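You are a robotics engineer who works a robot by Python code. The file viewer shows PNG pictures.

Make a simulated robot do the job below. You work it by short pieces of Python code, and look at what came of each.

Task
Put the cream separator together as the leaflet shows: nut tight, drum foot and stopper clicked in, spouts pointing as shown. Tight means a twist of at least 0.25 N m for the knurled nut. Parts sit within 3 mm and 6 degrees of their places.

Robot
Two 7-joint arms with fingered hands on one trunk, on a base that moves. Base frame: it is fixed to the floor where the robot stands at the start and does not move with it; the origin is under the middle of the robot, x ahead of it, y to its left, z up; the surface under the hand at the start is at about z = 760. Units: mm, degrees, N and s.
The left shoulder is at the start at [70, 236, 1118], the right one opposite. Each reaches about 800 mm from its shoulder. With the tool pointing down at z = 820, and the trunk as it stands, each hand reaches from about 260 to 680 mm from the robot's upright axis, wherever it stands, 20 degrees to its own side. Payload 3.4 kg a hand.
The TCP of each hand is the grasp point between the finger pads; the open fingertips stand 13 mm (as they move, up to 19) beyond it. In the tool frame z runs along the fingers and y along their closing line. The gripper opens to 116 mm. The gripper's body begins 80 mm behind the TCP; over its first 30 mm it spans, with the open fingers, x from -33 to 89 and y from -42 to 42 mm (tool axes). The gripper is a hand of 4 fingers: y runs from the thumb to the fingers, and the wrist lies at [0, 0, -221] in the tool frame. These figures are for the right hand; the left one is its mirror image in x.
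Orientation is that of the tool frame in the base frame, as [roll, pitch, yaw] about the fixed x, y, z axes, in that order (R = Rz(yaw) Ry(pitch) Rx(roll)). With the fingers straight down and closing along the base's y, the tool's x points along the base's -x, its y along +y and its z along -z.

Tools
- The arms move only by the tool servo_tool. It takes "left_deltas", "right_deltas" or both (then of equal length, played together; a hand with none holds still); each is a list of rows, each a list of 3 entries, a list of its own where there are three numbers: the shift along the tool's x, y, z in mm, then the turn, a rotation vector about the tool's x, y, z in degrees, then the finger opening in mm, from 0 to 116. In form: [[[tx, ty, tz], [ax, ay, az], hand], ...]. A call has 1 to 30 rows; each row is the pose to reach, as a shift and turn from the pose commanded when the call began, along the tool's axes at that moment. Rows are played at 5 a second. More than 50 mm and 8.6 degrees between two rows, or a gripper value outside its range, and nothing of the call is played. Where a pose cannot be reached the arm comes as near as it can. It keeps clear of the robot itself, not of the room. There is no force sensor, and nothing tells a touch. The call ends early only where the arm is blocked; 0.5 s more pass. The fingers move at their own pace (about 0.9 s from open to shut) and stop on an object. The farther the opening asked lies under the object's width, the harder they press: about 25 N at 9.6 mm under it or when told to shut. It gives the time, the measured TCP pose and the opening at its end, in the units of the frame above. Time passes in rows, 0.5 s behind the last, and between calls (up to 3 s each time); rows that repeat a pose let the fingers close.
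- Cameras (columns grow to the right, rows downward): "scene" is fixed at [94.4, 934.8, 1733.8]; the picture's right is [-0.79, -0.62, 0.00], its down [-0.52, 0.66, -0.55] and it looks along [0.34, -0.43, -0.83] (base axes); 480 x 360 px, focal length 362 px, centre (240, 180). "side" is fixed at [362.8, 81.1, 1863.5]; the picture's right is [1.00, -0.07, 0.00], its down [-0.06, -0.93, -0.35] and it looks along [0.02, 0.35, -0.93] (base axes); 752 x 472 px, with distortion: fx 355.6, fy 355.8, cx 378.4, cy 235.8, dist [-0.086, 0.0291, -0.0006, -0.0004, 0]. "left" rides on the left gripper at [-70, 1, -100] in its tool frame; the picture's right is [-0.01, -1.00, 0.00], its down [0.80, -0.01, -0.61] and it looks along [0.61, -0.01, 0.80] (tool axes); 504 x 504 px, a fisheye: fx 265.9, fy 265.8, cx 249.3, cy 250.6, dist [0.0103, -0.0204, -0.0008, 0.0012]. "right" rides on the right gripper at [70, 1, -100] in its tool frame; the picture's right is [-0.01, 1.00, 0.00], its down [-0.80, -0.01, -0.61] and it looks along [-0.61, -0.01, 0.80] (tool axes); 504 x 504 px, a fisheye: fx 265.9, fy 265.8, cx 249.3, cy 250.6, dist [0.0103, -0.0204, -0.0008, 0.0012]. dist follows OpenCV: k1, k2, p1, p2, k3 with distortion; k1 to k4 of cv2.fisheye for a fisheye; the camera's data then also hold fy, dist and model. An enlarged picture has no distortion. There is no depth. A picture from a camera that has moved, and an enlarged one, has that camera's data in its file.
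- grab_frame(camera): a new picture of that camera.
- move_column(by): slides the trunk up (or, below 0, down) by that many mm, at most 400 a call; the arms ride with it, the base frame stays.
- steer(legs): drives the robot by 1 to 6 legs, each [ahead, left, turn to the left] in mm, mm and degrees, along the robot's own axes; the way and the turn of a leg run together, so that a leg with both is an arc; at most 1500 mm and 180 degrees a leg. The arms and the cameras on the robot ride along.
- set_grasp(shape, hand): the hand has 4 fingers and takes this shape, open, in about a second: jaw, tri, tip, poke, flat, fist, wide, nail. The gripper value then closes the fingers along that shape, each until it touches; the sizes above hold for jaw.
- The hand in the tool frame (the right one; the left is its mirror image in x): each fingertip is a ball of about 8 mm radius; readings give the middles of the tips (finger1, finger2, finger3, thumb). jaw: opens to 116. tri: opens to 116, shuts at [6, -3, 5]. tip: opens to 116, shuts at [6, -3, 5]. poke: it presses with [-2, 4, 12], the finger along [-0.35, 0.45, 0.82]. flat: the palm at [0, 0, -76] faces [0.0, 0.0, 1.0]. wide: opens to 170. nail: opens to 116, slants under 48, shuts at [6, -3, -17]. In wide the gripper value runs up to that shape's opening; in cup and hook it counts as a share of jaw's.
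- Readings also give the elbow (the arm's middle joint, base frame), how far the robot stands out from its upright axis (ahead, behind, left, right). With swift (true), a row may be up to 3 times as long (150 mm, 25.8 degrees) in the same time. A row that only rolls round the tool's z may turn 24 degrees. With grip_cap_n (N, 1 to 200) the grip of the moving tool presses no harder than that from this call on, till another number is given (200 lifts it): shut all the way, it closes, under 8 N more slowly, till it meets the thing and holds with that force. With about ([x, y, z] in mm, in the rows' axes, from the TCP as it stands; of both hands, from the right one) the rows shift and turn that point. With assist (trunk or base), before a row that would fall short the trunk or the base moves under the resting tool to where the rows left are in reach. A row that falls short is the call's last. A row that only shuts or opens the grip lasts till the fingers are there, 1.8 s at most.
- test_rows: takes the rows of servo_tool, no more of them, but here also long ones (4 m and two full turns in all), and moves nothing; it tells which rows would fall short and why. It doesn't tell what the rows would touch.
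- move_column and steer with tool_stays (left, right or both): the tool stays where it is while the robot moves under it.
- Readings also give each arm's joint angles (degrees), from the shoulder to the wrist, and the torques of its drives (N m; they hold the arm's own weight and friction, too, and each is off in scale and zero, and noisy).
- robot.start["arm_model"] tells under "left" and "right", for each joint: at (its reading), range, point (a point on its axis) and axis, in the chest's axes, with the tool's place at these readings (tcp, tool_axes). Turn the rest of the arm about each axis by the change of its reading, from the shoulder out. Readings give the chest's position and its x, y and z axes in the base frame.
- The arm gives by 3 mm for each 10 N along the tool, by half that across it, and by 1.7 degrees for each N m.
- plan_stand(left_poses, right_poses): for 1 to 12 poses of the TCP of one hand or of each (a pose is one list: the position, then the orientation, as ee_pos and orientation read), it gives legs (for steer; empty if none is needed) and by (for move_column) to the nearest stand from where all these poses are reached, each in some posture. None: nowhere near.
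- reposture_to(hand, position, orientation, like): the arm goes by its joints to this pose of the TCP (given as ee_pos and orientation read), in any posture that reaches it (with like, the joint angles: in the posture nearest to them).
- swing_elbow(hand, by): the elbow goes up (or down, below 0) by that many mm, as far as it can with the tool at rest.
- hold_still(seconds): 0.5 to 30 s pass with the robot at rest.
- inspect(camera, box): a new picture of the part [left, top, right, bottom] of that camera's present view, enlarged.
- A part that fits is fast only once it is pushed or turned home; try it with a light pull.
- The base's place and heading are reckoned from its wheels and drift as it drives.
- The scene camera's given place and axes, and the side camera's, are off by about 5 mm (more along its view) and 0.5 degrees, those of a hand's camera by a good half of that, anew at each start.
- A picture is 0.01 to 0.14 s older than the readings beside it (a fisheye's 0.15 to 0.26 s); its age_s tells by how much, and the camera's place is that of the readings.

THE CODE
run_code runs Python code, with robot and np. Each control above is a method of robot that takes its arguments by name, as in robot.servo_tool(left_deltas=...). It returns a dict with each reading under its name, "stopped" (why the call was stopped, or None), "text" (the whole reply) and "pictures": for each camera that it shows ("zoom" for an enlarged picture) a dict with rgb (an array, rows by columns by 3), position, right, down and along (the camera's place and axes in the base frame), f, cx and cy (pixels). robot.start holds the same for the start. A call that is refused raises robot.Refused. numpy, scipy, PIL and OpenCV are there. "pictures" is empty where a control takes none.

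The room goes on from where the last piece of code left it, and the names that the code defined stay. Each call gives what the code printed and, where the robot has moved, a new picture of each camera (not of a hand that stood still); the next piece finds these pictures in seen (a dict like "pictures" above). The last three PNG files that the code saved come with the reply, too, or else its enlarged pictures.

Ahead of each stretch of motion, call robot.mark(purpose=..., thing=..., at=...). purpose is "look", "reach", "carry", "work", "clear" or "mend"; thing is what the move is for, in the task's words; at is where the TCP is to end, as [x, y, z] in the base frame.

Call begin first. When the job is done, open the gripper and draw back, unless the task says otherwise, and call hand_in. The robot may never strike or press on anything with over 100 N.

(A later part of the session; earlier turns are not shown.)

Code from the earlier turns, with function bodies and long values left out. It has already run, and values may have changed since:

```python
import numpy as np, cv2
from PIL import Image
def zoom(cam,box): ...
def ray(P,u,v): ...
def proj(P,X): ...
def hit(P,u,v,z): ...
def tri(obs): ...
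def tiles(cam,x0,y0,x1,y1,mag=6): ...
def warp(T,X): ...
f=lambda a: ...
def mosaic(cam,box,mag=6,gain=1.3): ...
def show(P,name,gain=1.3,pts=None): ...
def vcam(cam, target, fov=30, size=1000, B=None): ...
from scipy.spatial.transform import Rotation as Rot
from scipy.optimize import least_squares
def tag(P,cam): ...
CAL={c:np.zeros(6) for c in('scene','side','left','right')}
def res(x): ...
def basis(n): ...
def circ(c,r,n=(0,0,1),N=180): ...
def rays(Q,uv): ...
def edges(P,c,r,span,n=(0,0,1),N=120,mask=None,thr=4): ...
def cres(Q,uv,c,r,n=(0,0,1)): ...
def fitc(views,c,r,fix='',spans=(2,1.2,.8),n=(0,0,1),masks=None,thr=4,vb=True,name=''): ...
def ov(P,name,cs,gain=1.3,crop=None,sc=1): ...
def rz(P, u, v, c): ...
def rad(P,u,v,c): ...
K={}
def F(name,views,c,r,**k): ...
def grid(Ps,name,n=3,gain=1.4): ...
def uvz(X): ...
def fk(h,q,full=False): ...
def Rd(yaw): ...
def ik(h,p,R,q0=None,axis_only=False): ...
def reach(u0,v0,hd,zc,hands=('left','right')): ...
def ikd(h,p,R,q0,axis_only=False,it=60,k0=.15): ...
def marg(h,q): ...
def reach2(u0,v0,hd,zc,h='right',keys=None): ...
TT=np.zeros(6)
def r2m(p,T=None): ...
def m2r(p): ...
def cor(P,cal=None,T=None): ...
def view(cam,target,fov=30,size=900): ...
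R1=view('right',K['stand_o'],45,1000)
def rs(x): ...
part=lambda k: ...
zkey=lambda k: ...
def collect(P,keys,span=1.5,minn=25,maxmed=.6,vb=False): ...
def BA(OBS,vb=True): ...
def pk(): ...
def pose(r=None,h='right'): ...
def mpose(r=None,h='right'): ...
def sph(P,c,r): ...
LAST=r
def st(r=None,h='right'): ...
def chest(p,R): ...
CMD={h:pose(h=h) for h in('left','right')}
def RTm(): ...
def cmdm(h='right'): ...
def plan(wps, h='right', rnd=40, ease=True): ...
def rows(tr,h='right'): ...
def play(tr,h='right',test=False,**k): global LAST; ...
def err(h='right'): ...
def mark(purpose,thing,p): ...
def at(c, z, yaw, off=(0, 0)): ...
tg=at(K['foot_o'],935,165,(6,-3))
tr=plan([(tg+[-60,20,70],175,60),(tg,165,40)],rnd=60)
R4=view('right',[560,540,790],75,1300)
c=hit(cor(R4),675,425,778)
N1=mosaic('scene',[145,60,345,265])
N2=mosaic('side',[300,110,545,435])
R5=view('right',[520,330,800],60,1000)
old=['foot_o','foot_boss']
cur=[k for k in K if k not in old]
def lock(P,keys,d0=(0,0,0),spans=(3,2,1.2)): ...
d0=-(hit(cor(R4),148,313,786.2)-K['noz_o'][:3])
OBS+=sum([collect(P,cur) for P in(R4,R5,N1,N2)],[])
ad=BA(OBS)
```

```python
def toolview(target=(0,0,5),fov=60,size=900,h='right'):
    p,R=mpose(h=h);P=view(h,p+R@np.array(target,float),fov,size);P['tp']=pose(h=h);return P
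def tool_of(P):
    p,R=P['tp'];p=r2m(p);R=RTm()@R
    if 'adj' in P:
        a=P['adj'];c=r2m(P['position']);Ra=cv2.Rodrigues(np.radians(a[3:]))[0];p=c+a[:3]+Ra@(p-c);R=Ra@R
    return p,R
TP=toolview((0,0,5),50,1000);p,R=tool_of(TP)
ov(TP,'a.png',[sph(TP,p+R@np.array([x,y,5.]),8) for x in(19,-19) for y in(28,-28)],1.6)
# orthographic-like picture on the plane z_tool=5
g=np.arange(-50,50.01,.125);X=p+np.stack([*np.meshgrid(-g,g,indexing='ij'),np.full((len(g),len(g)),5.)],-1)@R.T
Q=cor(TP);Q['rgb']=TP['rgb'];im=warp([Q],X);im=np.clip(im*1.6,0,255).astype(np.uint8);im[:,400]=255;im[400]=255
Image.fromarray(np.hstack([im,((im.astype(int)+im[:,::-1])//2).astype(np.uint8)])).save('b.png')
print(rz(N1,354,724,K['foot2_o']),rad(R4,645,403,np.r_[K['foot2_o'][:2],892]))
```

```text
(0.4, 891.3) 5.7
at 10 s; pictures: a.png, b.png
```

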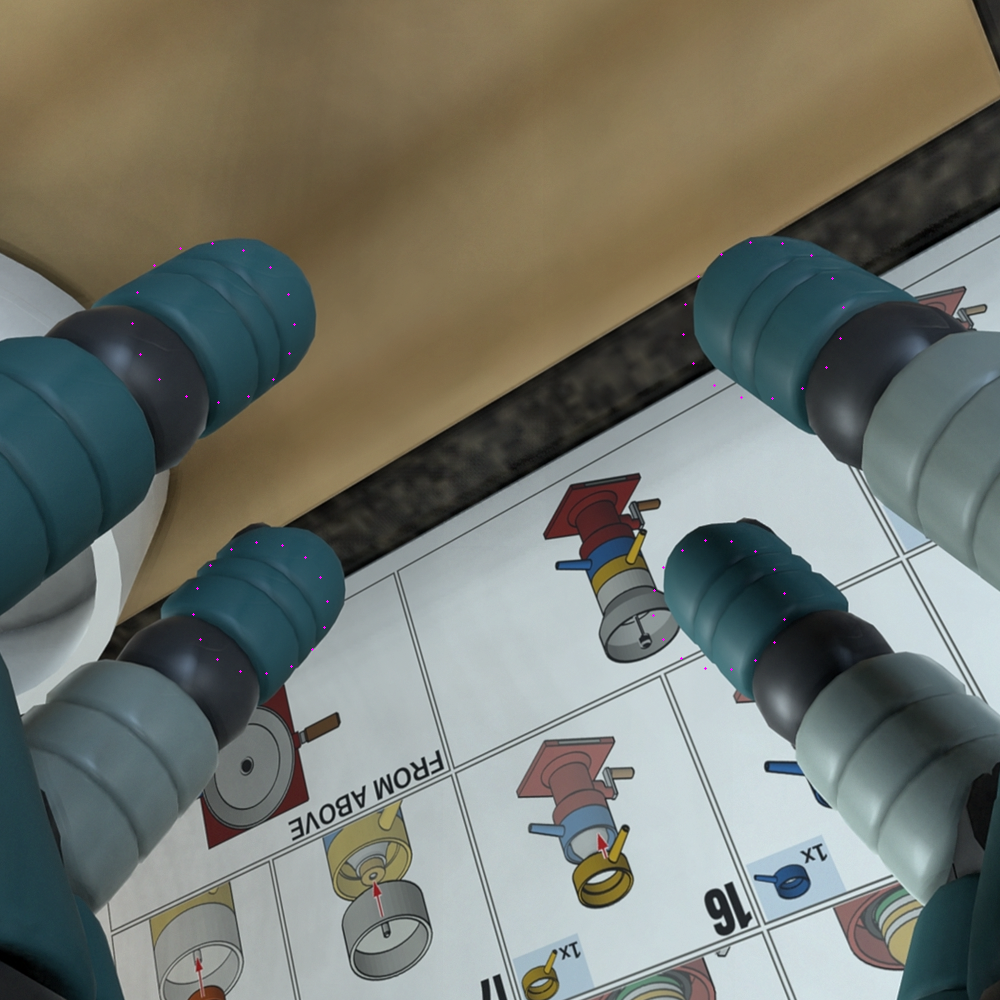

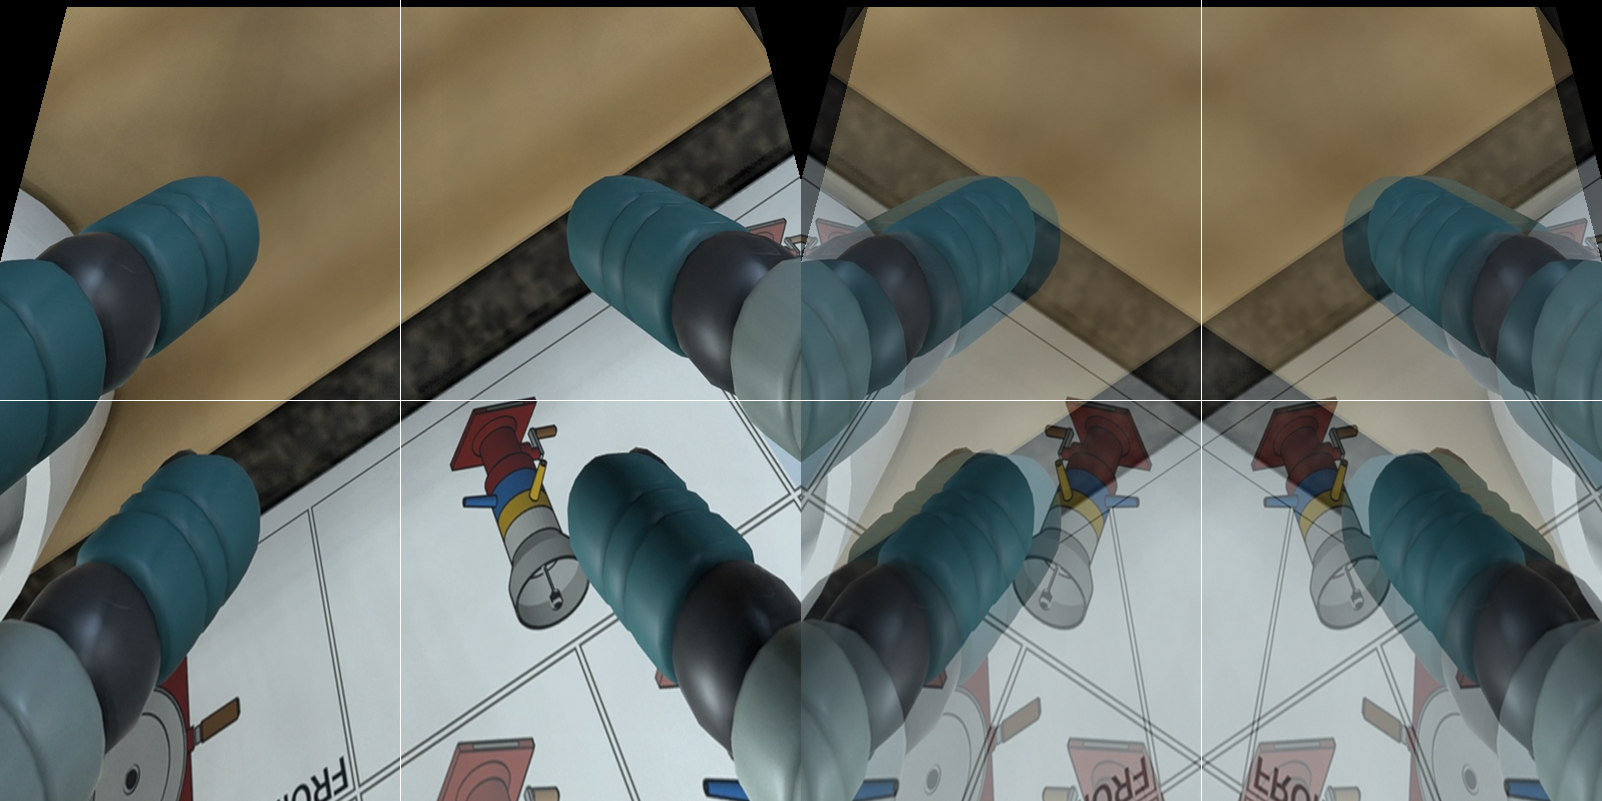

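```python
def camtool(cal):
    # corrected right camera in the tool frame
    B=np.array([TP['base'][:,i] for i in range(3)]).T;p,R=TP['tp'];Bt=R.T@B;c=cal['right']
    return R.T@(np.array(TP['position'])-p)+Bt@c[:3],cv2.Rodrigues(Bt@np.radians(c[3:]))[0]
def mk_constraint(seen_pt,true_pt,axes,sig):
    o,Rc=camtool(CAL);d=Rc.T@(np.array(seen_pt,float)-o)
    def f_(cal):
        o,Rc=camtool(cal);return ((o+Rc@d-np.array(true_pt))/sig)[axes]
    return f_
EXTRA=[mk_constraint((0,1.7,5),(0,0,5),[1],.2)]
ad=BA(OBS);print(ad.round(2));print(K['foot2_o'],K['stand_o'])
def sync(h='right'): CMD[h]=pose(h=h)
sync()
g=at(K['foot2_o'],821,225,(19,0))
mark('reach','drum foot',g)
tr=plan([(g+[0,0,108],225,40),(g+[0,0,45],225,36,35)],rnd=15)
play(tr)
H1=toolview((19,0,40),60,900);F('tmp',[H1],K['foot2_o'][:3],44,fix='r',spans=(3,1.5,.8));p,R=mpose();print(R.T@(K['tmp'][:3]-p));ov(H1,'a.png',[K['tmp']])
```

```text
scene [-6.08 -3.59  1.94 -0.47  0.54  0.31] +- [2.01 1.21 1.71 0.02 0.05 0.08]
side [ 2.48  1.15  7.56  0.14 -0.11  0.4 ] +- [0.81 0.89 1.66 0.02 0.04 0.08]
left [ 0.47  1.02  2.15  0.06 -0.   -0.06] +- [0.67 1.34 1.5  0.05 0.07 0.08]
right [-1.17  2.79  3.58  0.04  0.39  0.  ] +- [0.22 1.1  1.37 0.04 0.06 0.08]
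T [  4.09 -10.19   0.73  -0.07  -0.06  -0.62] [1.03 0.85 0.38 0.04 0.04 0.05] rms 0.13 206 adj [0.26 0.34 0.35 0.04 0.05 0.02]
[[-0.2  -0.33 -0.03  0.03 -0.03  0.  ]
 [ 0.15  0.33 -0.1   0.02 -0.05  0.01]
 [-0.12 -0.33 -0.25  0.    0.04  0.02]
 [-0.13  0.34  0.03 -0.04 -0.   -0.  ]
 [ 0.26 -0.01  0.35 -0.01  0.02  0.  ]]
[509.11881533 563.21594888 778.93993999  43.91122658] [284.22468492 786.08275049 908.79266416  61.7807964 ]
t 12.6 stop None map [522.1 574.4 865.8] rpy [-179.7   -0.  -134.9] w 36.1 [[18.6, 25.9, 4.6], [-18.4, 26.0, 5.4], [-18.2, -26.5, 4.8], [19.9, -26.7, 5.0]] q [76.6, 47.7, -93.5, 76.4, 83.9, -74.9, -56.1] chest [-59.2, 370.9, 1218.0]
   meas-cmd [-0.47 -2.22 -0.23] [-0.21 -0.2   0.08] rows 11
tmp [508.  563.7 775.8  44. ] [(114, 0.04)]
[17.57400562  2.86611092 90.00986909]
at 13 s; pictures: scene, right, side, a.png
```

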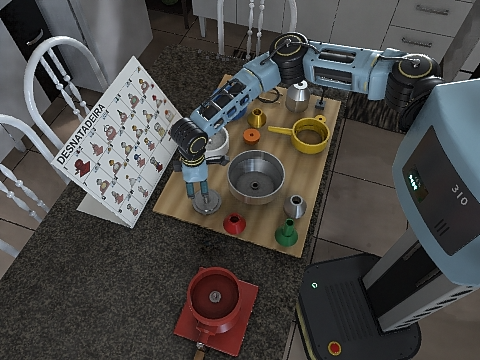

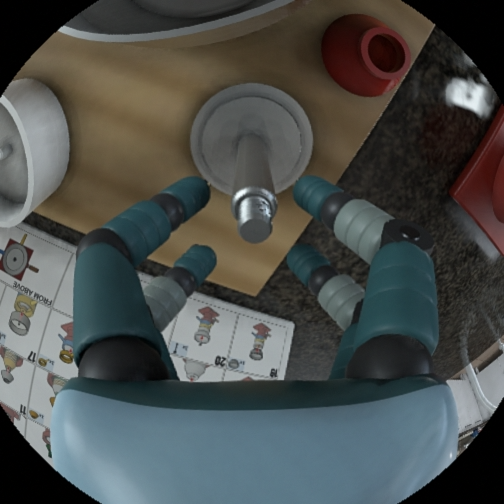

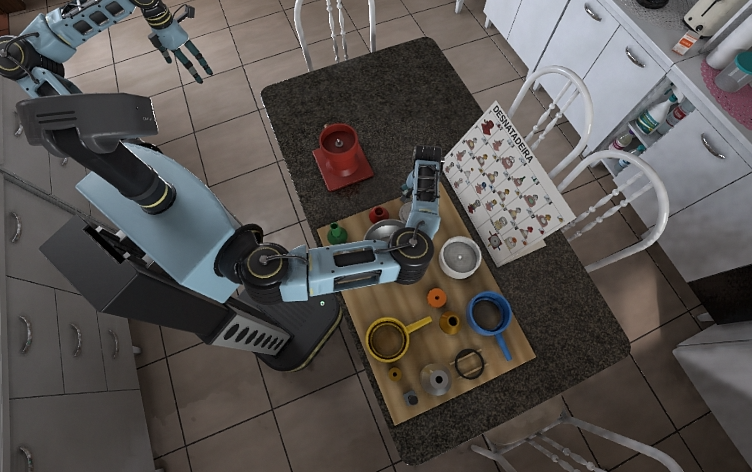

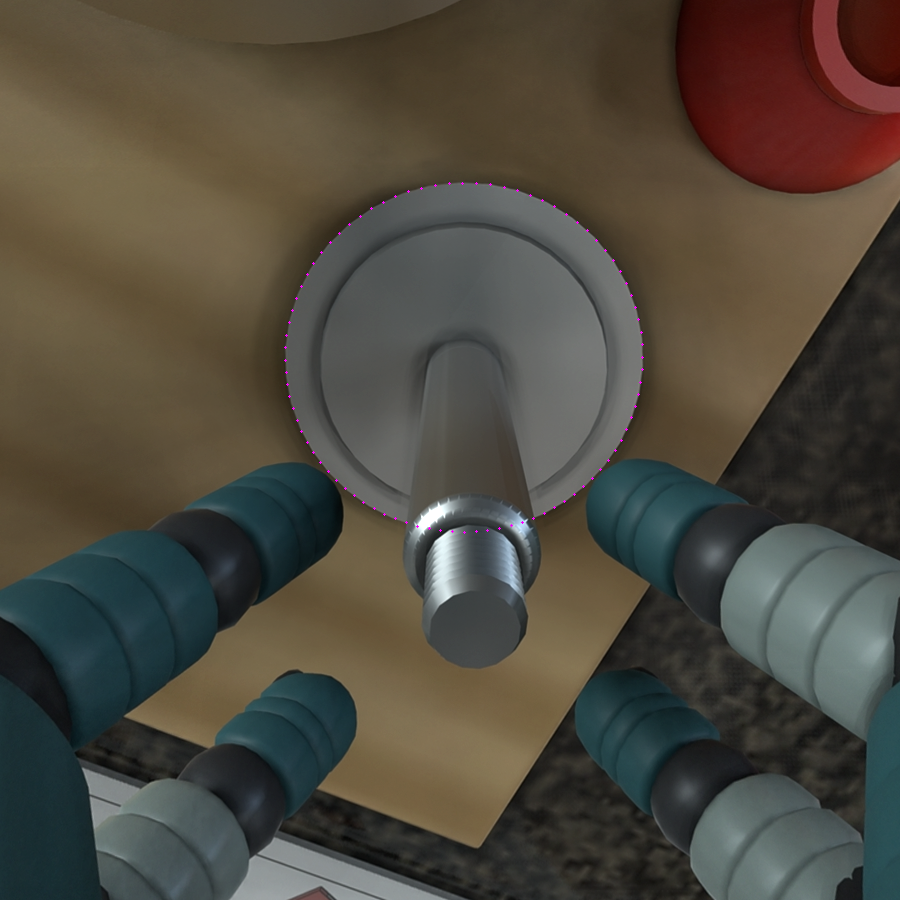

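```python
g_=robot.grab_frame(camera='right');print(g_.keys(),g_['pictures']['right']['position'],LAST['pictures']['right']['position'],H1['position'],H1['tp'])
H2=view('right',[440,560,790],75,1100);H3=view('right',[620,420,800],50,900)
cur=[k for k in K if k not in old+['tmp']]
for P in(H1,H2,H3):
    for k,r_ in[('foot2_o',44),('foot2_boss',34.5),('red_o',18),('red_b',33.9),('ch_o',62),('ch_i',56)]:
        uv=proj(cor(P),K[k][:3])[0]
        if 100<uv[0]<P['cx']*2-100 and 100<uv[1]<P['cx']*2-100:
            x=fitc([P],K[k][:3],K[k][3],fix='r',spans=(3,1.5,.8),vb=False);print(k,(x-K[k]).round(2))
```

```text
Traceback (most recent call last):
  File "code28", line 2, in <module>
    g_=robot.grab_frame(camera='right');print(g_.keys(),g_['pictures']['right']['position'],LAST['pictures']['right']['position'],H1['position'],H1['tp'])
                                                                                            ~~~~~~~~~~~~~~~~^^^^^^^^^
KeyError: 'right'
at 13 s; pictures: none, as the robot has not moved
```

```python
print(g_.keys(),g_['text'],g_['pictures']['right']['position'],seen.keys(),H1['position'],H1['tp'])
H2=view('right',[440,560,790],75,1100);H3=view('right',[620,420,800],50,900)
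cur=[k for k in K if k not in old+['tmp']]
for P in(H1,H2,H3):
    for k,r_ in[('foot2_o',44),('foot2_boss',34.5),('red_o',18),('red_b',33.9),('ch_o',62),('ch_i',56)]:
        uv=proj(cor(P),K[k][:3])[0]
        if 100<uv[0]<P['cx']*2-100 and 100<uv[1]<P['cx']*2-100:
            x=fitc([P],K[k][:3],K[k][3],fix='r',spans=(3,1.5,.8),vb=False);print(k,(x-K[k]).round(2))
p,R=pose();print(p+R@[70,1,-100])
```

```text
dict_keys(['stopped', 'text', 'taken', 'pictures']) taken [466.  537.3 963.7] dict_keys(['scene', 'right', 'left', 'side']) [466.  537.3 963.7] (array([516.6, 585.8, 865.1]), array([[-0.69841529, -0.71568837,  0.00249823],
       [-0.71569273,  0.69841103, -0.00243792],
       [ 0.        , -0.00349065, -0.99999391]]))
foot2_o [-1.23  0.39 -2.79  0.  ]
foot2_boss [-1.3   0.25 -2.51  0.  ]
foot2_o [-1.23  0.35 -2.82  0.  ]
foot2_boss [-1.28  0.2  -2.53  0.  ]
red_o [-1.34  0.43 -3.23  0.  ]
red_b [-1.32  0.37 -3.36  0.  ]
ch_o [ 5.57 -4.31 -4.37  0.  ]
ch_i [-6.59  5.82  4.9   0.  ]
[466.74541826 536.6437121  965.09590011]
at 13 s; pictures: 329_zoom.png, 330_zoom.png, 331_zoom.png
```

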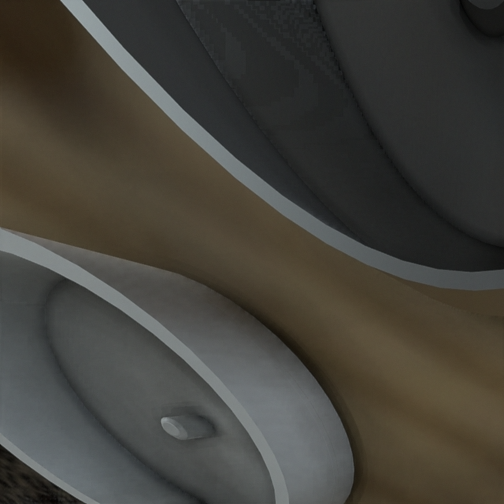

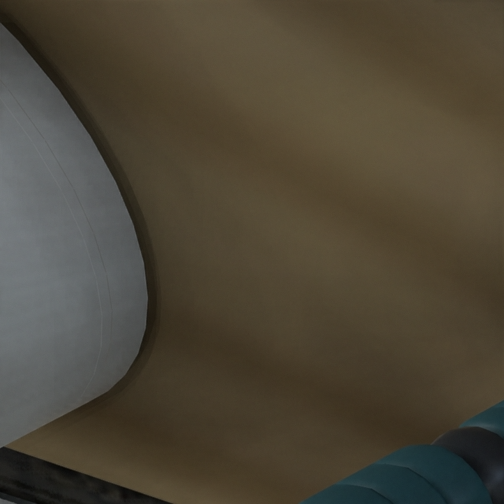

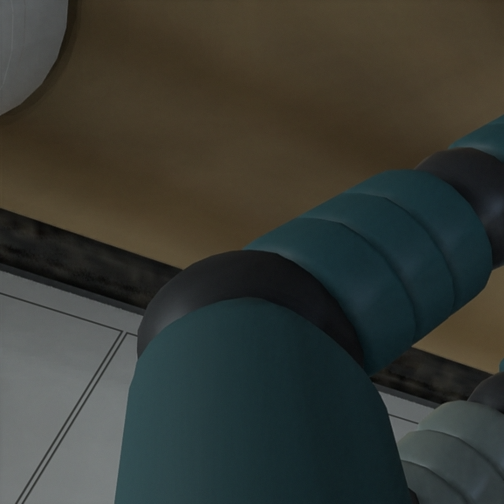

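```python
PAIRS=[(pose(robot.start),robot.start['pictures']['right']),(TP['tp'],dict(position=TP['position'],right=TP['base'][:,0],down=TP['base'][:,1],along=TP['base'][:,2])),(pose(),g_['pictures']['right']),
 ((np.array([215.3,708.4,1134.4]),Rot.from_euler('xyz',[-179.9,-.1,-130.3],degrees=True).as_matrix()),dict(position=R1['position'],right=R1['base'][:,0],down=R1['base'][:,1],along=R1['base'][:,2]))]
Bs=[]
for (p,R),B in PAIRS:
    Bt=R.T@np.array([B['right'],B['down'],B['along']]).T;Bs.append(Bt);print((R.T@(np.array(B['position'])-p)).round(2),Rot.from_matrix(Bt).as_euler('xyz',degrees=True).round(2))
BN=Rot.from_matrix(np.array(Bs)).mean().as_matrix();ON=np.array([70,1,-100.])
def tool_of(P):
    B=Rot.from_matrix(P['base']).as_matrix();R=B@BN.T;c=np.array(P['position']);off=-R@ON
    c=r2m(c);R=RTm()@R;off=RTm()@off
    if 'adj' in P:
        a=P['adj'];Ra=cv2.Rodrigues(np.radians(a[3:]))[0];c=c+a[:3];R=Ra@R;off=Ra@off
    return c+off,R
def camtool(cal):
    c=cal['right'];return ON+BN@c[:3],cv2.Rodrigues(BN@np.radians(c[3:]))[0]
def ortho(P,z,half=50,res=.125):
    p,R=tool_of(P);g=np.arange(-half,half+.01,res);X=p+np.stack([*np.meshgrid(-g,g,indexing='ij'),np.full((len(g),len(g)),float(z))],-1)@R.T
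    Q=cor(P);Q['rgb']=P['rgb'];return warp([Q],X)
def midline(P):
    im=ortho(P,5).astype(float);m=(im[...,1]>im[...,0]*1.35)&(im[...,2]>im[...,0]*1.35);m=cv2.morphologyEx(m.astype(np.uint8),cv2.MORPH_OPEN,np.ones((5,5)))>0;out=[]
    for a,b in[(190,290),(470,570)]:
        L=np.where(m[a:b,:400].any(0))[0].max();Rr=400+np.where(m[a:b,400:].any(0))[0].min();out.append((((L+Rr)/2-400)/8,(Rr-L)/8))
    return out
print(midline(TP),midline(H1))
```

```text
[ 69.8   0.6 -99.4] [-37.27   0.12  90.43]
[ 70.86  -0.4  -96.88] [-3.746e+01  6.000e-02  9.053e+01]
[ 70.05   2.   -98.61] [-3.735e+01 -9.000e-02  9.056e+01]
[ 69.65  -0.35 -99.38] [-3.743e+01  1.000e-02  9.053e+01]
[(np.float64(1.4375), np.float64(39.875)), (np.float64(-5.0), np.float64(26.25))] [(np.float64(1.125), np.float64(36.0)), (np.float64(1.125), np.float64(35.75))]
at 13 s; pictures: none, as the robot has not moved
```

```python
import inspect as _i
ADJ=np.array([.8,.8,.9,.08,.08,.08])
def BA(OBS,vb=True):
    ks=sorted({k for P,k,e in OBS});ps=sorted({part(k) for k in ks});zs=sorted({zkey(k) for k in ks});cams=list(CAL)
    poses={}
    for P,k,e in OBS:
        if P['cam'] in('left','right'): poses.setdefault((P['cam'],)+tuple(np.round(P['position'],1)),[]).append(P)
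    pk=list(poses);pid={id(P):i for i,k in enumerate(pk) for P in poses[k]}
    x0=np.r_[np.concatenate([CAL[c] for c in cams]),TT,np.concatenate([[K[k][:2] for k in ks if part(k)==p][0] for p in ps]),[[K[k][2] for k in ks if zkey(k)==z][0] for z in zs],[K[k][3] for k in ks],np.zeros(6*len(pk))]
    i1=30;i2=i1+2*len(ps);i3=i2+len(zs);i4=i3+len(ks)
    ix={k:[i1+2*ps.index(part(k)),i1+2*ps.index(part(k))+1,i2+zs.index(zkey(k)),i3+i] for i,k in enumerate(ks)}
    D0=[np.linalg.norm(cor(P)['position']-K[k][:3]) for P,k,e in OBS];OB=[(P,k,e[::2]) for P,k,e in OBS]
    def un(x): return {c:x[6*i:6*i+6] for i,c in enumerate(cams)},x[24:30],{k:x[ix[k]] for k in ks},x[i4:].reshape(-1,6)
    def rs(x):
        cal,T,Kk,ad=un(x);r=[];Qc={}
        for (P,k,e),d0 in zip(OB,D0):
            if id(P) not in Qc:
                if id(P) in pid:P['adj']=ad[pid[id(P)]].copy()
                Qc[id(P)]=cor(P,cal,T)
            Q=Qc[id(P)];r.append(cres(Q,e,Kk[k][:3],Kk[k][3])/.35*d0/np.linalg.norm(Q['position']-Kk[k][:3]))
        for c in cams:r.append(cal[c]/(np.array([4,4,7,.4,.4,.4]) if c in('scene','side') else np.array([2,2,3,.25,.25,.25])))
        r.append(T/[20,20,.5,.06,.06,2]);r.append((ad/ADJ).ravel())
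        for f_ in EXTRA:r.append(f_(cal))
        return np.concatenate(r)
    s=least_squares(rs,x0,method='lm');rs(s.x);cal,T,Kk,ad=un(s.x)
    for c in cams:CAL[c]=cal[c].copy()
    TT[:]=T;K.update(Kk);sd=np.sqrt(np.diag(np.linalg.inv(s.jac.T@s.jac)))
    if vb:
        for i,c in enumerate(cams):print(c,CAL[c].round(2),'+-',sd[6*i:6*i+6].round(2))
        print('T',TT.round(2),sd[24:30].round(2),'rms %.2f'%(np.sqrt(np.mean(s.fun**2))*.35),len(OBS))
    return ad
EXTRA=[mk_constraint((0,1.2,5),(0,0,5),[1],.15)]
for P in(H1,H2,H3):lock(P,cur,(1.3,-.4,2.8),spans=(1.5,1));OBS+=collect(P,cur)
ad=BA(OBS);print(ad.round(2));pk();print(midline(H1))
def intool(P,c):
    p,R=tool_of(P);return R.T@(np.array(c[:3])-p)
print(intool(H1,K['foot2_o']),tool_of(H1)[0],mpose()[0],cmdm()[0])
```

```text
lock [ 1.22 -0.36  2.75] 0.05 198
lock [ 1.21 -0.33  2.88] 0.05 330
lock [ 2.01 -0.5   1.85] 0.1 98
scene [-4.58 -3.18  1.88 -0.48  0.52  0.28] +- [1.98 1.51 2.2  0.02 0.06 0.09]
side [ 1.7   1.98  7.48  0.14 -0.12  0.37] +- [1.03 1.08 1.87 0.02 0.04 0.1 ]
left [ 0.6   1.46  2.91  0.05  0.02 -0.06] +- [1.04 1.37 1.58 0.07 0.08 0.09]
right [-2.35  2.55  2.84  0.03  0.4  -0.  ] +- [0.2  1.17 1.46 0.05 0.07 0.08]
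T [ 3.44 -9.57  0.36 -0.05 -0.02 -0.57] [1.27 1.33 0.44 0.04 0.04 0.07] rms 0.13 216
[[-0.36 -0.78 -0.13  0.05 -0.04  0.02]
 [ 0.07  0.82 -0.96  0.01 -0.04  0.03]
 [-1.24 -0.03 -0.97 -0.02  0.01 -0.  ]
 [-0.48  0.48  0.1  -0.06 -0.01 -0.02]
 [ 0.82 -0.11 -0.15 -0.03 -0.   -0.02]
 [ 0.91 -0.36  2.19  0.04  0.08  0.03]]
stand_o [283.0, 785.6, 908.2, 61.8]; collar [283.0, 785.6, 883.0, 13.1]; blue_o [696.1, 214.7, 824.5, 61.8]; yel_o [391.7, 164.0, 814.6, 61.8]; ch_o [637.0, 393.6, 824.5, 61.8]; tank_o [423.5, 431.6, 853.5, 84.8]; noz_o [423.5, 431.6, 786.6, 12.0]; steel_o [286.5, 416.4, 818.3, 18.1]; brass_o [585.9, 199.8, 811.3, 18.0]; red_o [397.6, 568.1, 803.3, 17.9]; green_o [255.9, 506.0, 853.5, 12.1]; ring_o [623.3, 77.9, 780.4, 42.9]; nut_o [405.7, 67.0, 782.7, 18.7]; hood_o [516.9, 46.1, 865.6, 24.0]; float_o [552.3, 276.3, 786.4, 28.0]; stop_o [444.1, 0.9, 872.4, 11.9]; foot_boss [582.5, 566.3, 782.5, 34.4]; foot_o [582.5, 566.3, 778.5, 43.9]; red_b [397.6, 568.1, 768.5, 33.8]; green_b [255.9, 506.0, 768.5, 33.8]; hood_s [516.9, 46.1, 826.6, 41.9]; foot2_o [508.1, 562.8, 778.4, 43.9]; foot2_boss [508.1, 562.8, 782.5, 34.4]; tmp [508.0, 563.7, 775.8, 44.0]
[(np.float64(-0.0625), np.float64(36.125)), (np.float64(0.0), np.float64(35.75))]
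[18.20793922  1.09726952 87.71801516] [521.51059232 575.30835251 866.11733518] [521.35386241 575.12608232 865.3891303 ] [521.82504006 577.34547788 865.61607163]
at 13 s; pictures: none, as the robot has not moved
```

```python
def rel(d,h='right'):
    p,R=cmdm(h);return p+R@np.array(d,float)
def hold(g,n=1,h='right'):
    p,R=cmdm(h);return [(p,R,g)]*n
g=rel([-.8,1.1,44.7]);mark('reach','drum foot',g)
tr=plan([(g,None,32,18)]);tr+=[(tr[-1][0],tr[-1][1],0.)]
play(tr)
H4=toolview((19,0,30),70,900)
def fit_tool(P,c,r,fix='r',spans=(3,1.5,.8),tilt=False,vb=True):
    p,R=tool_of(P);x=fitc([P],p+R@np.array(c,float),r,fix=fix,spans=spans,vb=False);n=np.array([0,0,1.])
    e=edges(P,x[:3],x[3],1.5 if tilt else .8);Q=cor(P)
    if tilt:
        s=least_squares(lambda y:cres(Q,e,y[:3],r,(y[3],y[4],1)),np.r_[x[:3],0,0],loss='cauchy',f_scale=.2);x=np.r_[s.x[:3],r,s.x[3:],1];n=x[4:]
    if vb:print('in tool',intool(P,x).round(2),'r %.1f'%x[3],'tilt(map)',np.degrees(n[:2]).round(1),'n',len(e),'med %.2f'%np.median(np.abs(cres(Q,e,x[:3],x[3],n))),'map',x[:3].round(1))
    return x
x=fit_tool(H4,(19,0,43),43.9,tilt=True);ov(H4,'a.png',[x])
```

```text
t 15.0 stop None map [521.5 576.5 819.1] rpy [-179.7    0.2 -135. ] w 9.6 [[19.2, 14.1, 5.1], [-18.8, 5.0, 4.5], [-19.1, -4.7, 4.5], [19.4, -14.8, 4.3]] q [71.8, 44.4, -93.9, 71.0, 82.4, -70.0, -57.5] chest [-58.9, 371.0, 1217.9]
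   meas-cmd [-0.1  -2.22 -1.83] [-0.14 -0.41 -0.02] rows 4
in tool [18.99 -0.14 40.16] r 43.9 tilt(map) [-0.1 -0.2] n 84 med 0.02 map [508.8 563.8 779. ]
at 15 s; pictures: scene, right, side, a.png
```

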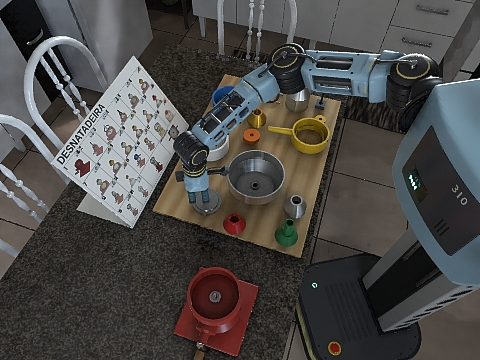

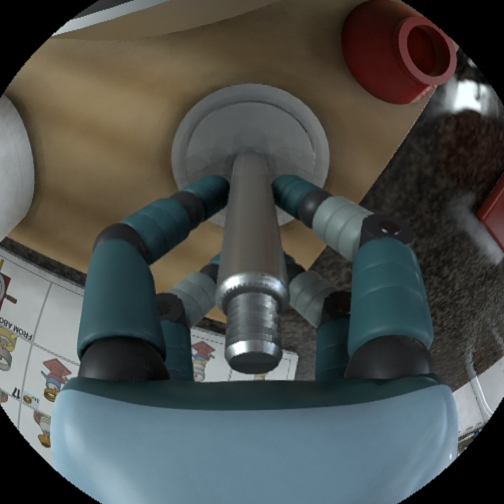

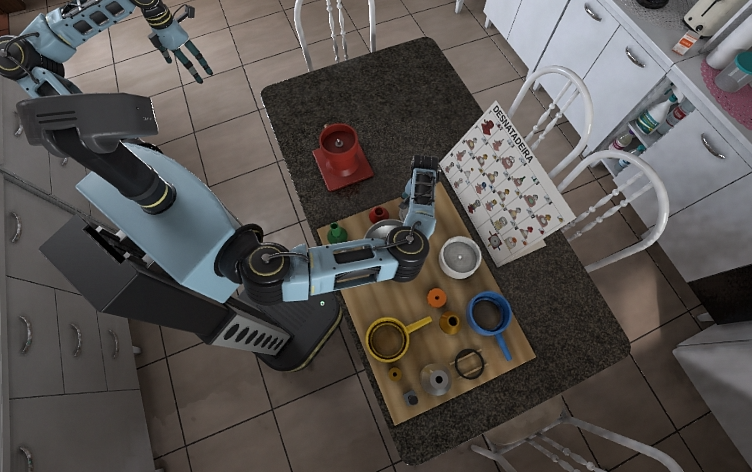

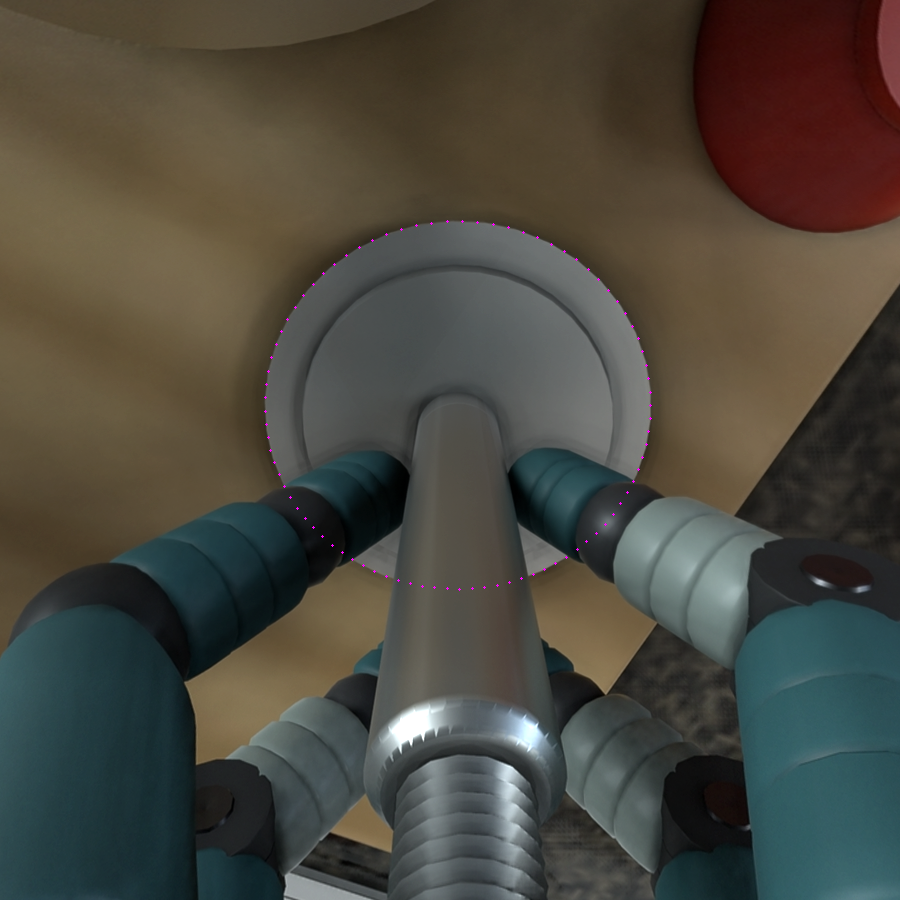

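```python
ST=K['stand_o'][:2].copy()
p0=cmdm()[0];tg=at(ST,968,225,(19,0))
mark('carry','drum foot',at(ST,933,225,(19,0)))
tr=plan([(p0+[0,0,70],None,None,35),(p0+(tg-p0)*[.5,.5,0]+[0,0,180],225,None),(tg+[0,0,30],225,None),(tg,225,None,25)],rnd=[40,50,20])
play(tr)
H5=toolview((19,0,50),75,1100)
x=fit_tool(H5,(19,0,40.2),43.9,tilt=True)
F('tmp',[H5],K['stand_o'][:3],61.8,fix='r',spans=(4,2,.8));F('tmp2',[H5],K['tmp'][:3],55.8,fix='r');print(intool(H5,K['tmp']),intool(H5,K['tmp2']))
ov(H5,'a.png',[x,K['tmp'],K['tmp2']])
```

```text
t 18.9 stop None map [296.  798.9 968.6] rpy [-179.7   -0.2 -135.1] w 10.1 [[18.8, 13.0, 3.7], [-19.5, 4.7, 3.5], [-18.8, -5.2, 3.4], [18.9, -14.0, 4.9]] q [87.1, -1.4, -90.4, 49.3, 87.9, -87.9, -35.2] chest [-60.1, 371.7, 1217.9]
   meas-cmd [-0.4  -0.15  0.62] [-0.4  -0.09 -0.07] rows 13
in tool [18.6  -0.81 39.22] r 43.9 tilt(map) [-1.4  0.9] n 88 med 0.05 map [282.8 783.7 928.3]
tmp [282.2 785.6 909.8  61.8] [(49, 0.05)]
tmp2 [282.3 785.6 909.7  55.8] [(95, 0.05)]
[17.62955696  1.02561278 57.62508588] [17.57772193  1.01902672 57.76920432]
at 19 s; pictures: scene, right, side, a.png
```

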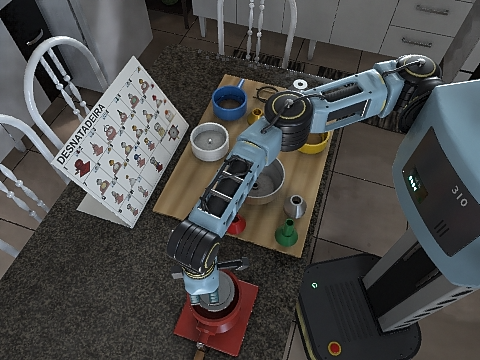

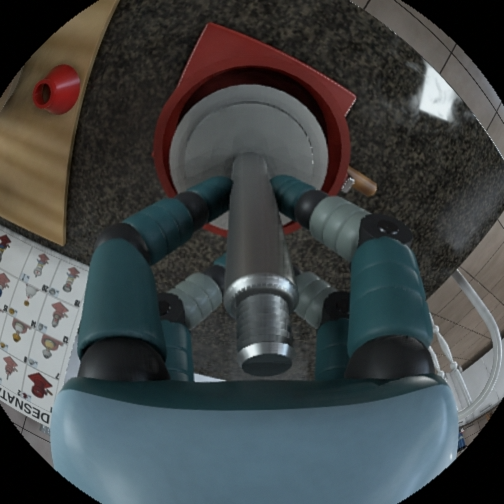

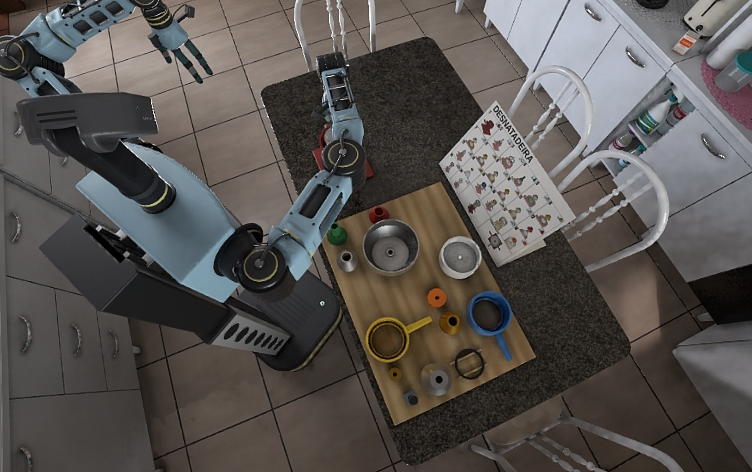

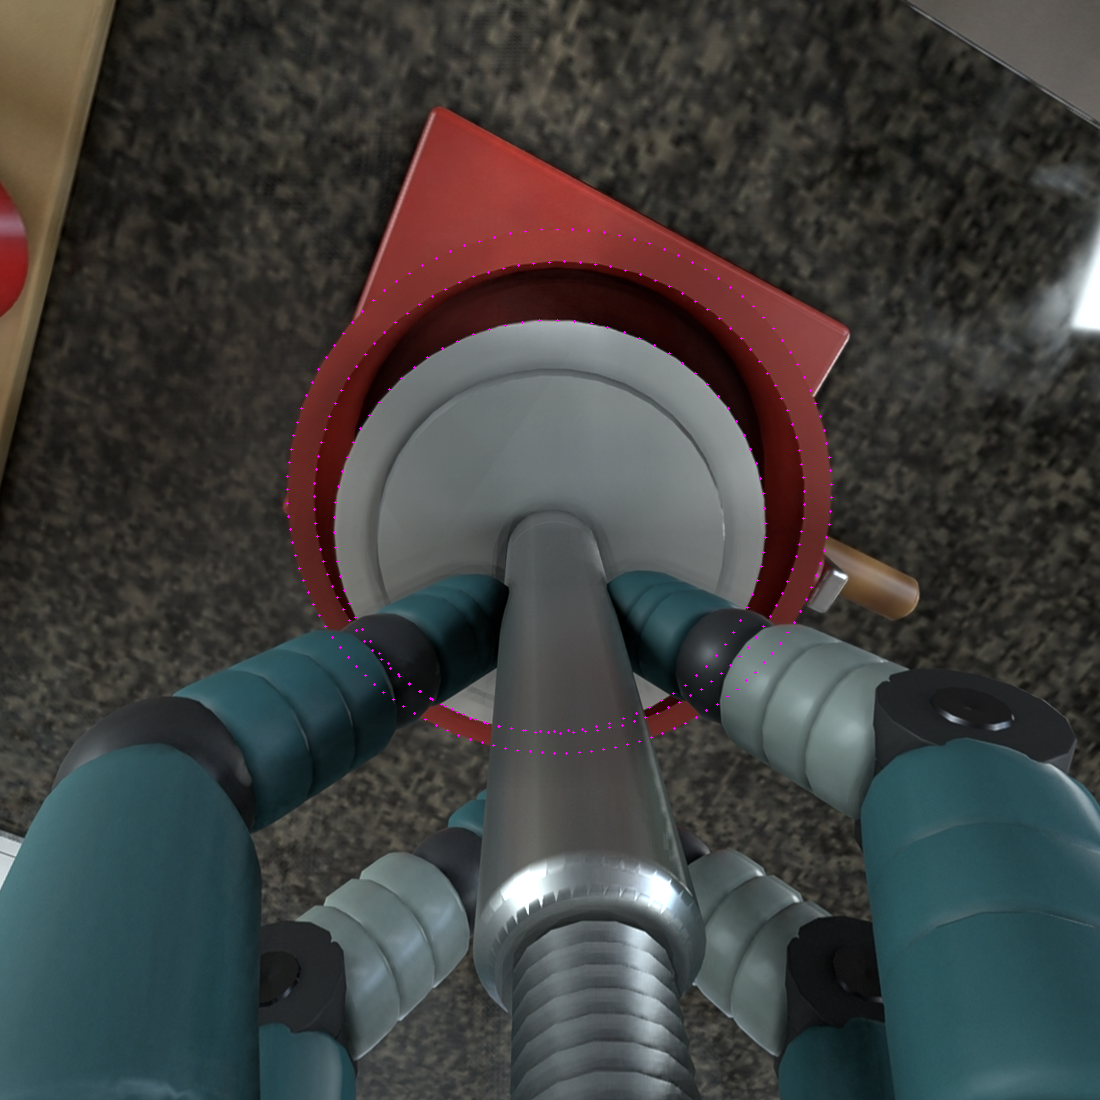

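```python
def corr(pivot,n,d):
    n=np.array(n,float);n/=np.linalg.norm(n);Rc=cv2.Rodrigues(np.cross(n,[0,0,1.]))[0];p,R=cmdm()
    return Rc@(p-pivot)+pivot+np.array(d,float),Rc@R
bot=x[:3]-10*x[4:]/np.linalg.norm(x[4:]);d=np.r_[K['tmp2'][:2]-bot[:2],0];print(d)
p1,R1_=corr(bot,x[4:],d)
mark('carry','drum foot',p1-[0,0,34])
tr=plan([(p1-[0,0,12],R1_,None,7),(p1-[0,0,34],R1_,None,7)],rnd=0,ease=False)
play(tr)
def foot_state(z0):
    P=toolview((19,0,50),75,1100)
    x=fit_tool(P,(18.6,-.8,z0),43.9,tilt=True);p,R=tool_of(P)
    s=fitc([P],K['stand_o'][:3],55.8,fix='r',spans=(4,2,.8),vb=False);print('stand',s.round(1),'foot-stand',(x[:3]-s[:3]).round(2),'tcp-stand',(p-s[:3]).round(2))
    ov(P,'a.png',[x,s],crop=(200,100,900,800));return P
H6=foot_state(39.2)
```

```text
[-0.76712364  2.08247152  0.        ]
t 20.4 stop None map [295.4 798.6 935.4] rpy [ 178.4   -0.5 -135.1] w 10.1 [[18.8, 13.0, 3.7], [-19.5, 4.7, 3.5], [-18.8, -5.2, 3.4], [18.9, -14.0, 4.9]] q [83.3, -1.3, -90.5, 47.6, 86.5, -84.1, -36.9] chest [-60.9, 371.7, 1218.0]
   meas-cmd [-1.47 -1.64  1.52] [-0.21  0.03 -0.07] rows 5
in tool [18.66 -0.31 39.08] r 43.9 tilt(map) [ 0.9 -0.4] n 89 med 0.05 map [282.2 786.8 894.1]
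stand [281.9 786.9 907.2  55.8] foot-stand [  0.3   -0.16 -13.09] tcp-stand [14.24 12.8  25.81]
at 20 s; pictures: scene, right, side, a.png
```

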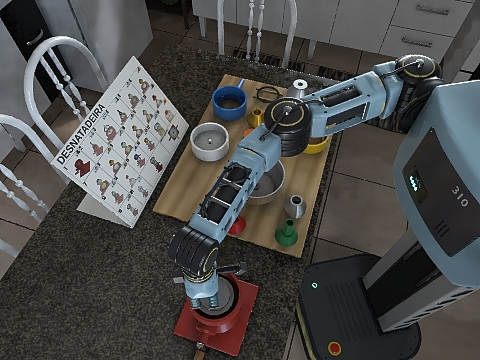

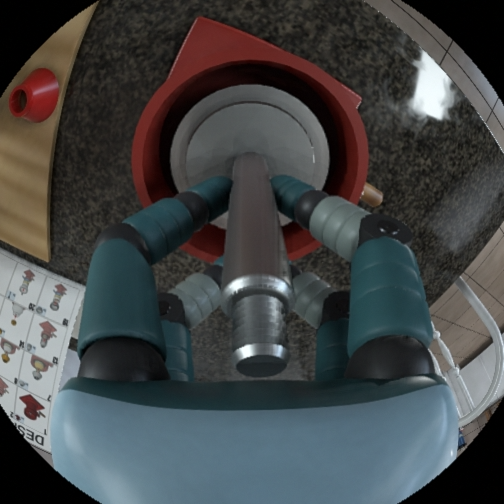

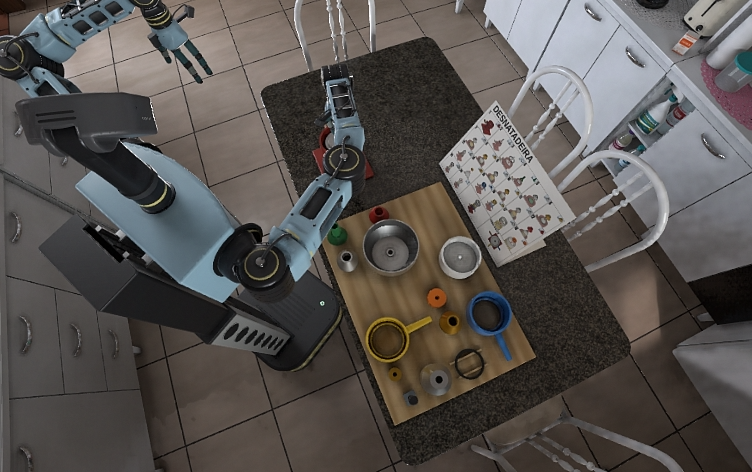

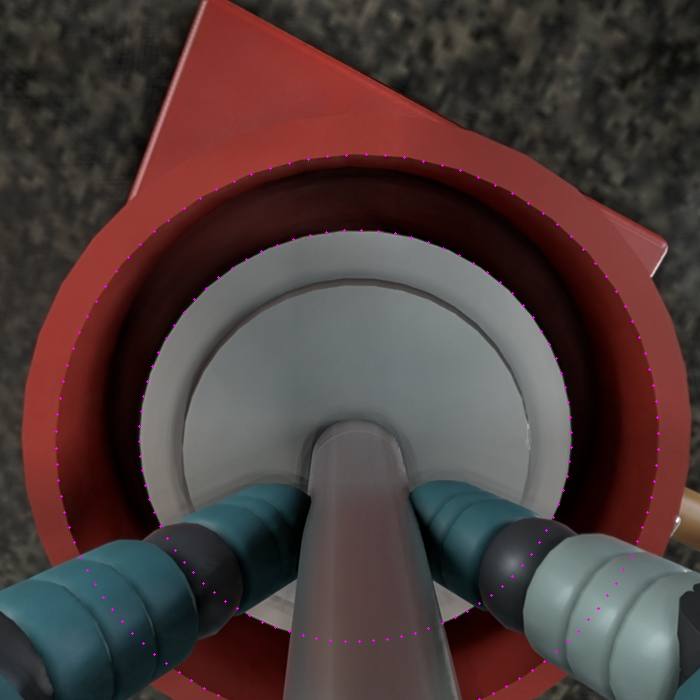

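```python
p0,R0=cmdm();PF=p0.copy()
mark('work','drum foot',p0-[0,0,2])
tr=plan([(p0-[0,0,8],None,None,3)],ease=False);play(tr)
H7=foot_state(39)
```

```text
t 21.3 stop None map [296.7 799.8 932.9] rpy [ 178.3   -0.7 -135.2] w 10.9 [[18.8, 14.2, 4.1], [-19.5, 4.7, 3.5], [-18.8, -5.2, 3.4], [18.4, -12.4, 2.9]] q [82.8, -2.0, -90.3, 46.1, 86.4, -83.9, -37.6] chest [-62.1, 370.3, 1217.7]
   meas-cmd [-0.15 -0.46  7.02] [-0.28  0.24 -0.17] rows 3
in tool [18.32 -0.64 38.11] r 43.9 tilt(map) [0.  0.3] n 91 med 0.04 map [282.6 786.4 892.9]
stand [282.7 786.4 907.5  55.8] foot-stand [ -0.06  -0.04 -14.58] tcp-stand [13.53 12.94 23.31]
at 21 s; pictures: scene, side, a.png
```

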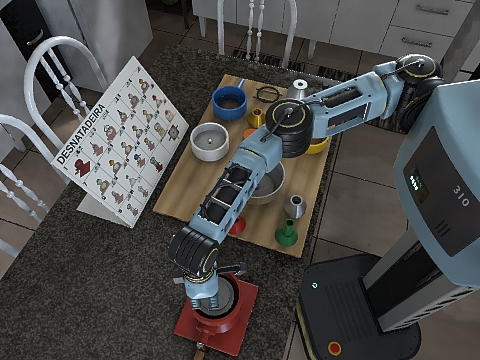

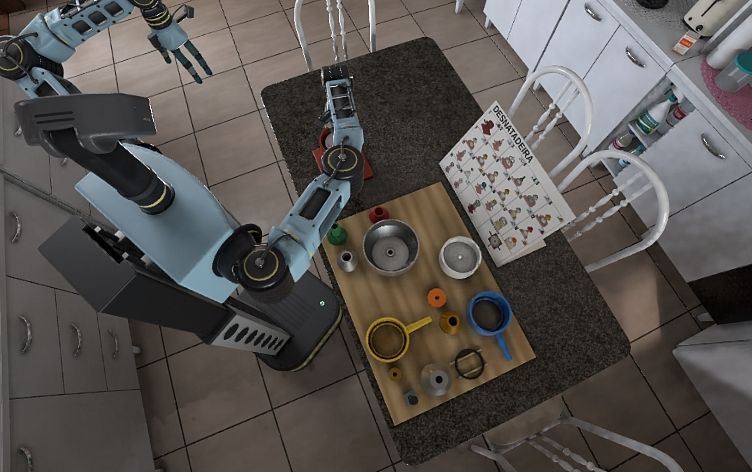

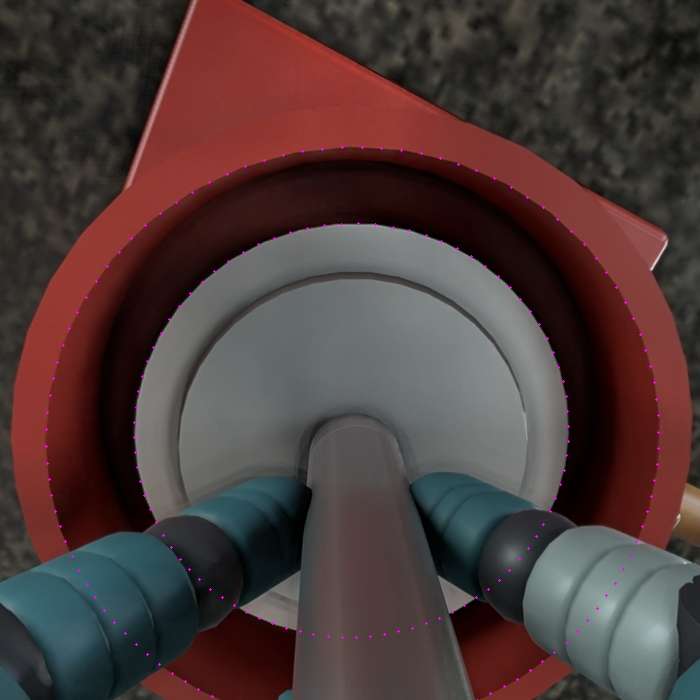

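```python
mark('work','drum foot',PF+[0,0,1])
tr=plan([(PF+[0,0,1.2],None,None,4)],ease=False);play(tr)
H8=foot_state(39);print(LAST['right_joint torques'])
```

```text
t 22.4 stop None map [296.  800.  933.8] rpy [ 178.5   -0.5 -135. ] w 10.5 [[18.8, 14.2, 4.1], [-19.5, 4.7, 3.5], [-18.8, -5.2, 3.4], [18.4, -12.4, 2.9]] q [83.1, -1.3, -90.2, 47.9, 86.1, -84.2, -36.6] chest [-60.1, 373.7, 1216.8]
   meas-cmd [-0.85 -0.25 -1.28] [-0.28 -0.04  0.03] rows 3
in tool [18.29 -0.39 38.5 ] r 43.9 tilt(map) [-0.2 -0.1] n 91 med 0.05 map [283.5 787.7 894.8]
stand [283.6 787.7 909.5  55.8] foot-stand [ -0.05  -0.07 -14.73] tcp-stand [13.58 12.67 23.6 ]
[14.4, 0.45, 4.63, 0.83, 0.01, -0.64, -0.1]
at 22 s; pictures: scene, side, a.png
```

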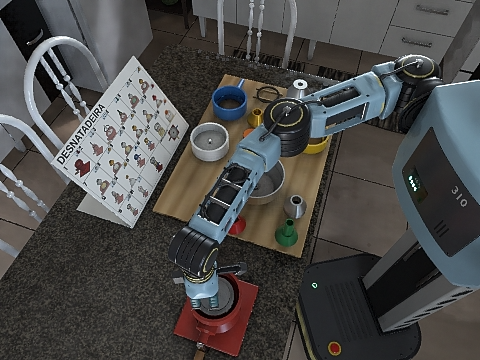

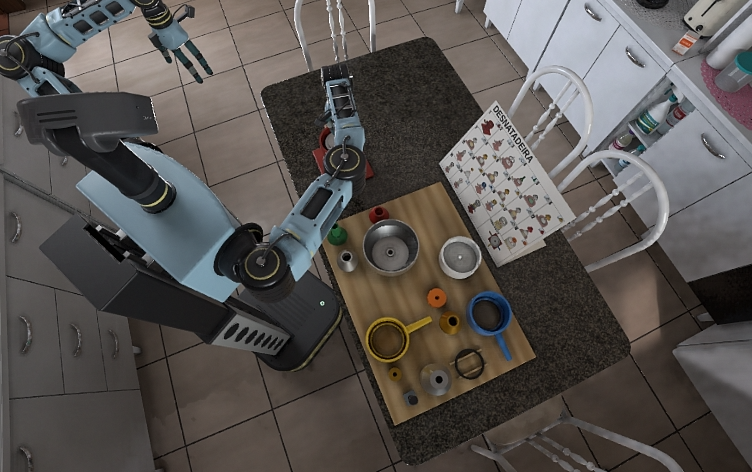

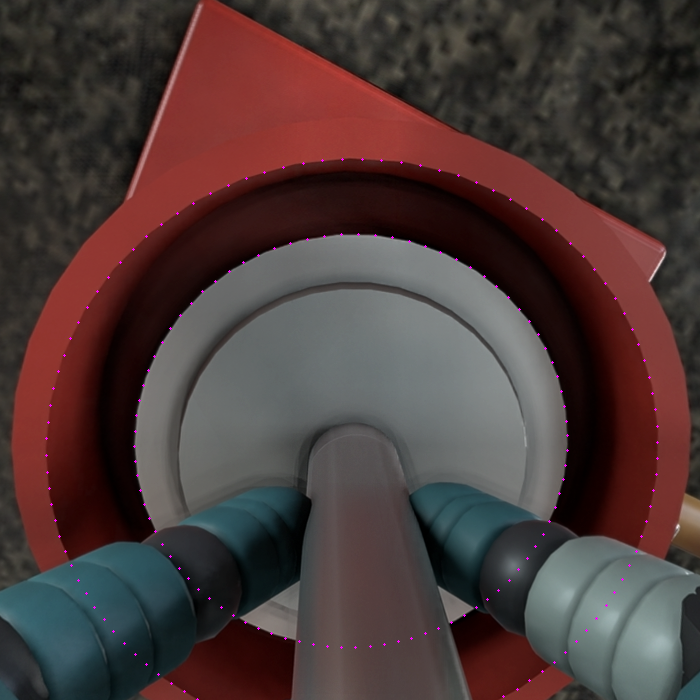

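```python
tr=plan([(PF+[0,0,4],None,None,4)],ease=False);play(tr)
H8=foot_state(39);print(LAST['right_joint torques'])
```

```text
t 23.1 stop None map [295.8 799.5 933.9] rpy [ 178.5   -0.4 -135. ] w 9.4 [[18.8, 14.2, 4.1], [-19.5, 4.7, 3.5], [-18.8, -5.2, 3.4], [19.1, -13.4, 4.2]] q [83.2, -1.2, -90.2, 48.1, 86.0, -84.3, -36.5] chest [-60.2, 374.0, 1216.9]
   meas-cmd [-1.06 -0.75 -3.98] [-0.21 -0.11  0.03] rows 1
in tool [18.41 -0.37 39.3 ] r 43.9 tilt(map) [ 0.  -0.1] n 90 med 0.07 map [282.  786.9 894.3]
stand [282.  787.  909.   55.8] foot-stand [ -0.05  -0.09 -14.68] tcp-stand [13.63 12.76 24.45]
[16.89, -0.03, 6.09, 0.21, -0.21, -0.39, -0.1]
at 23 s; pictures: scene, side, a.png
```

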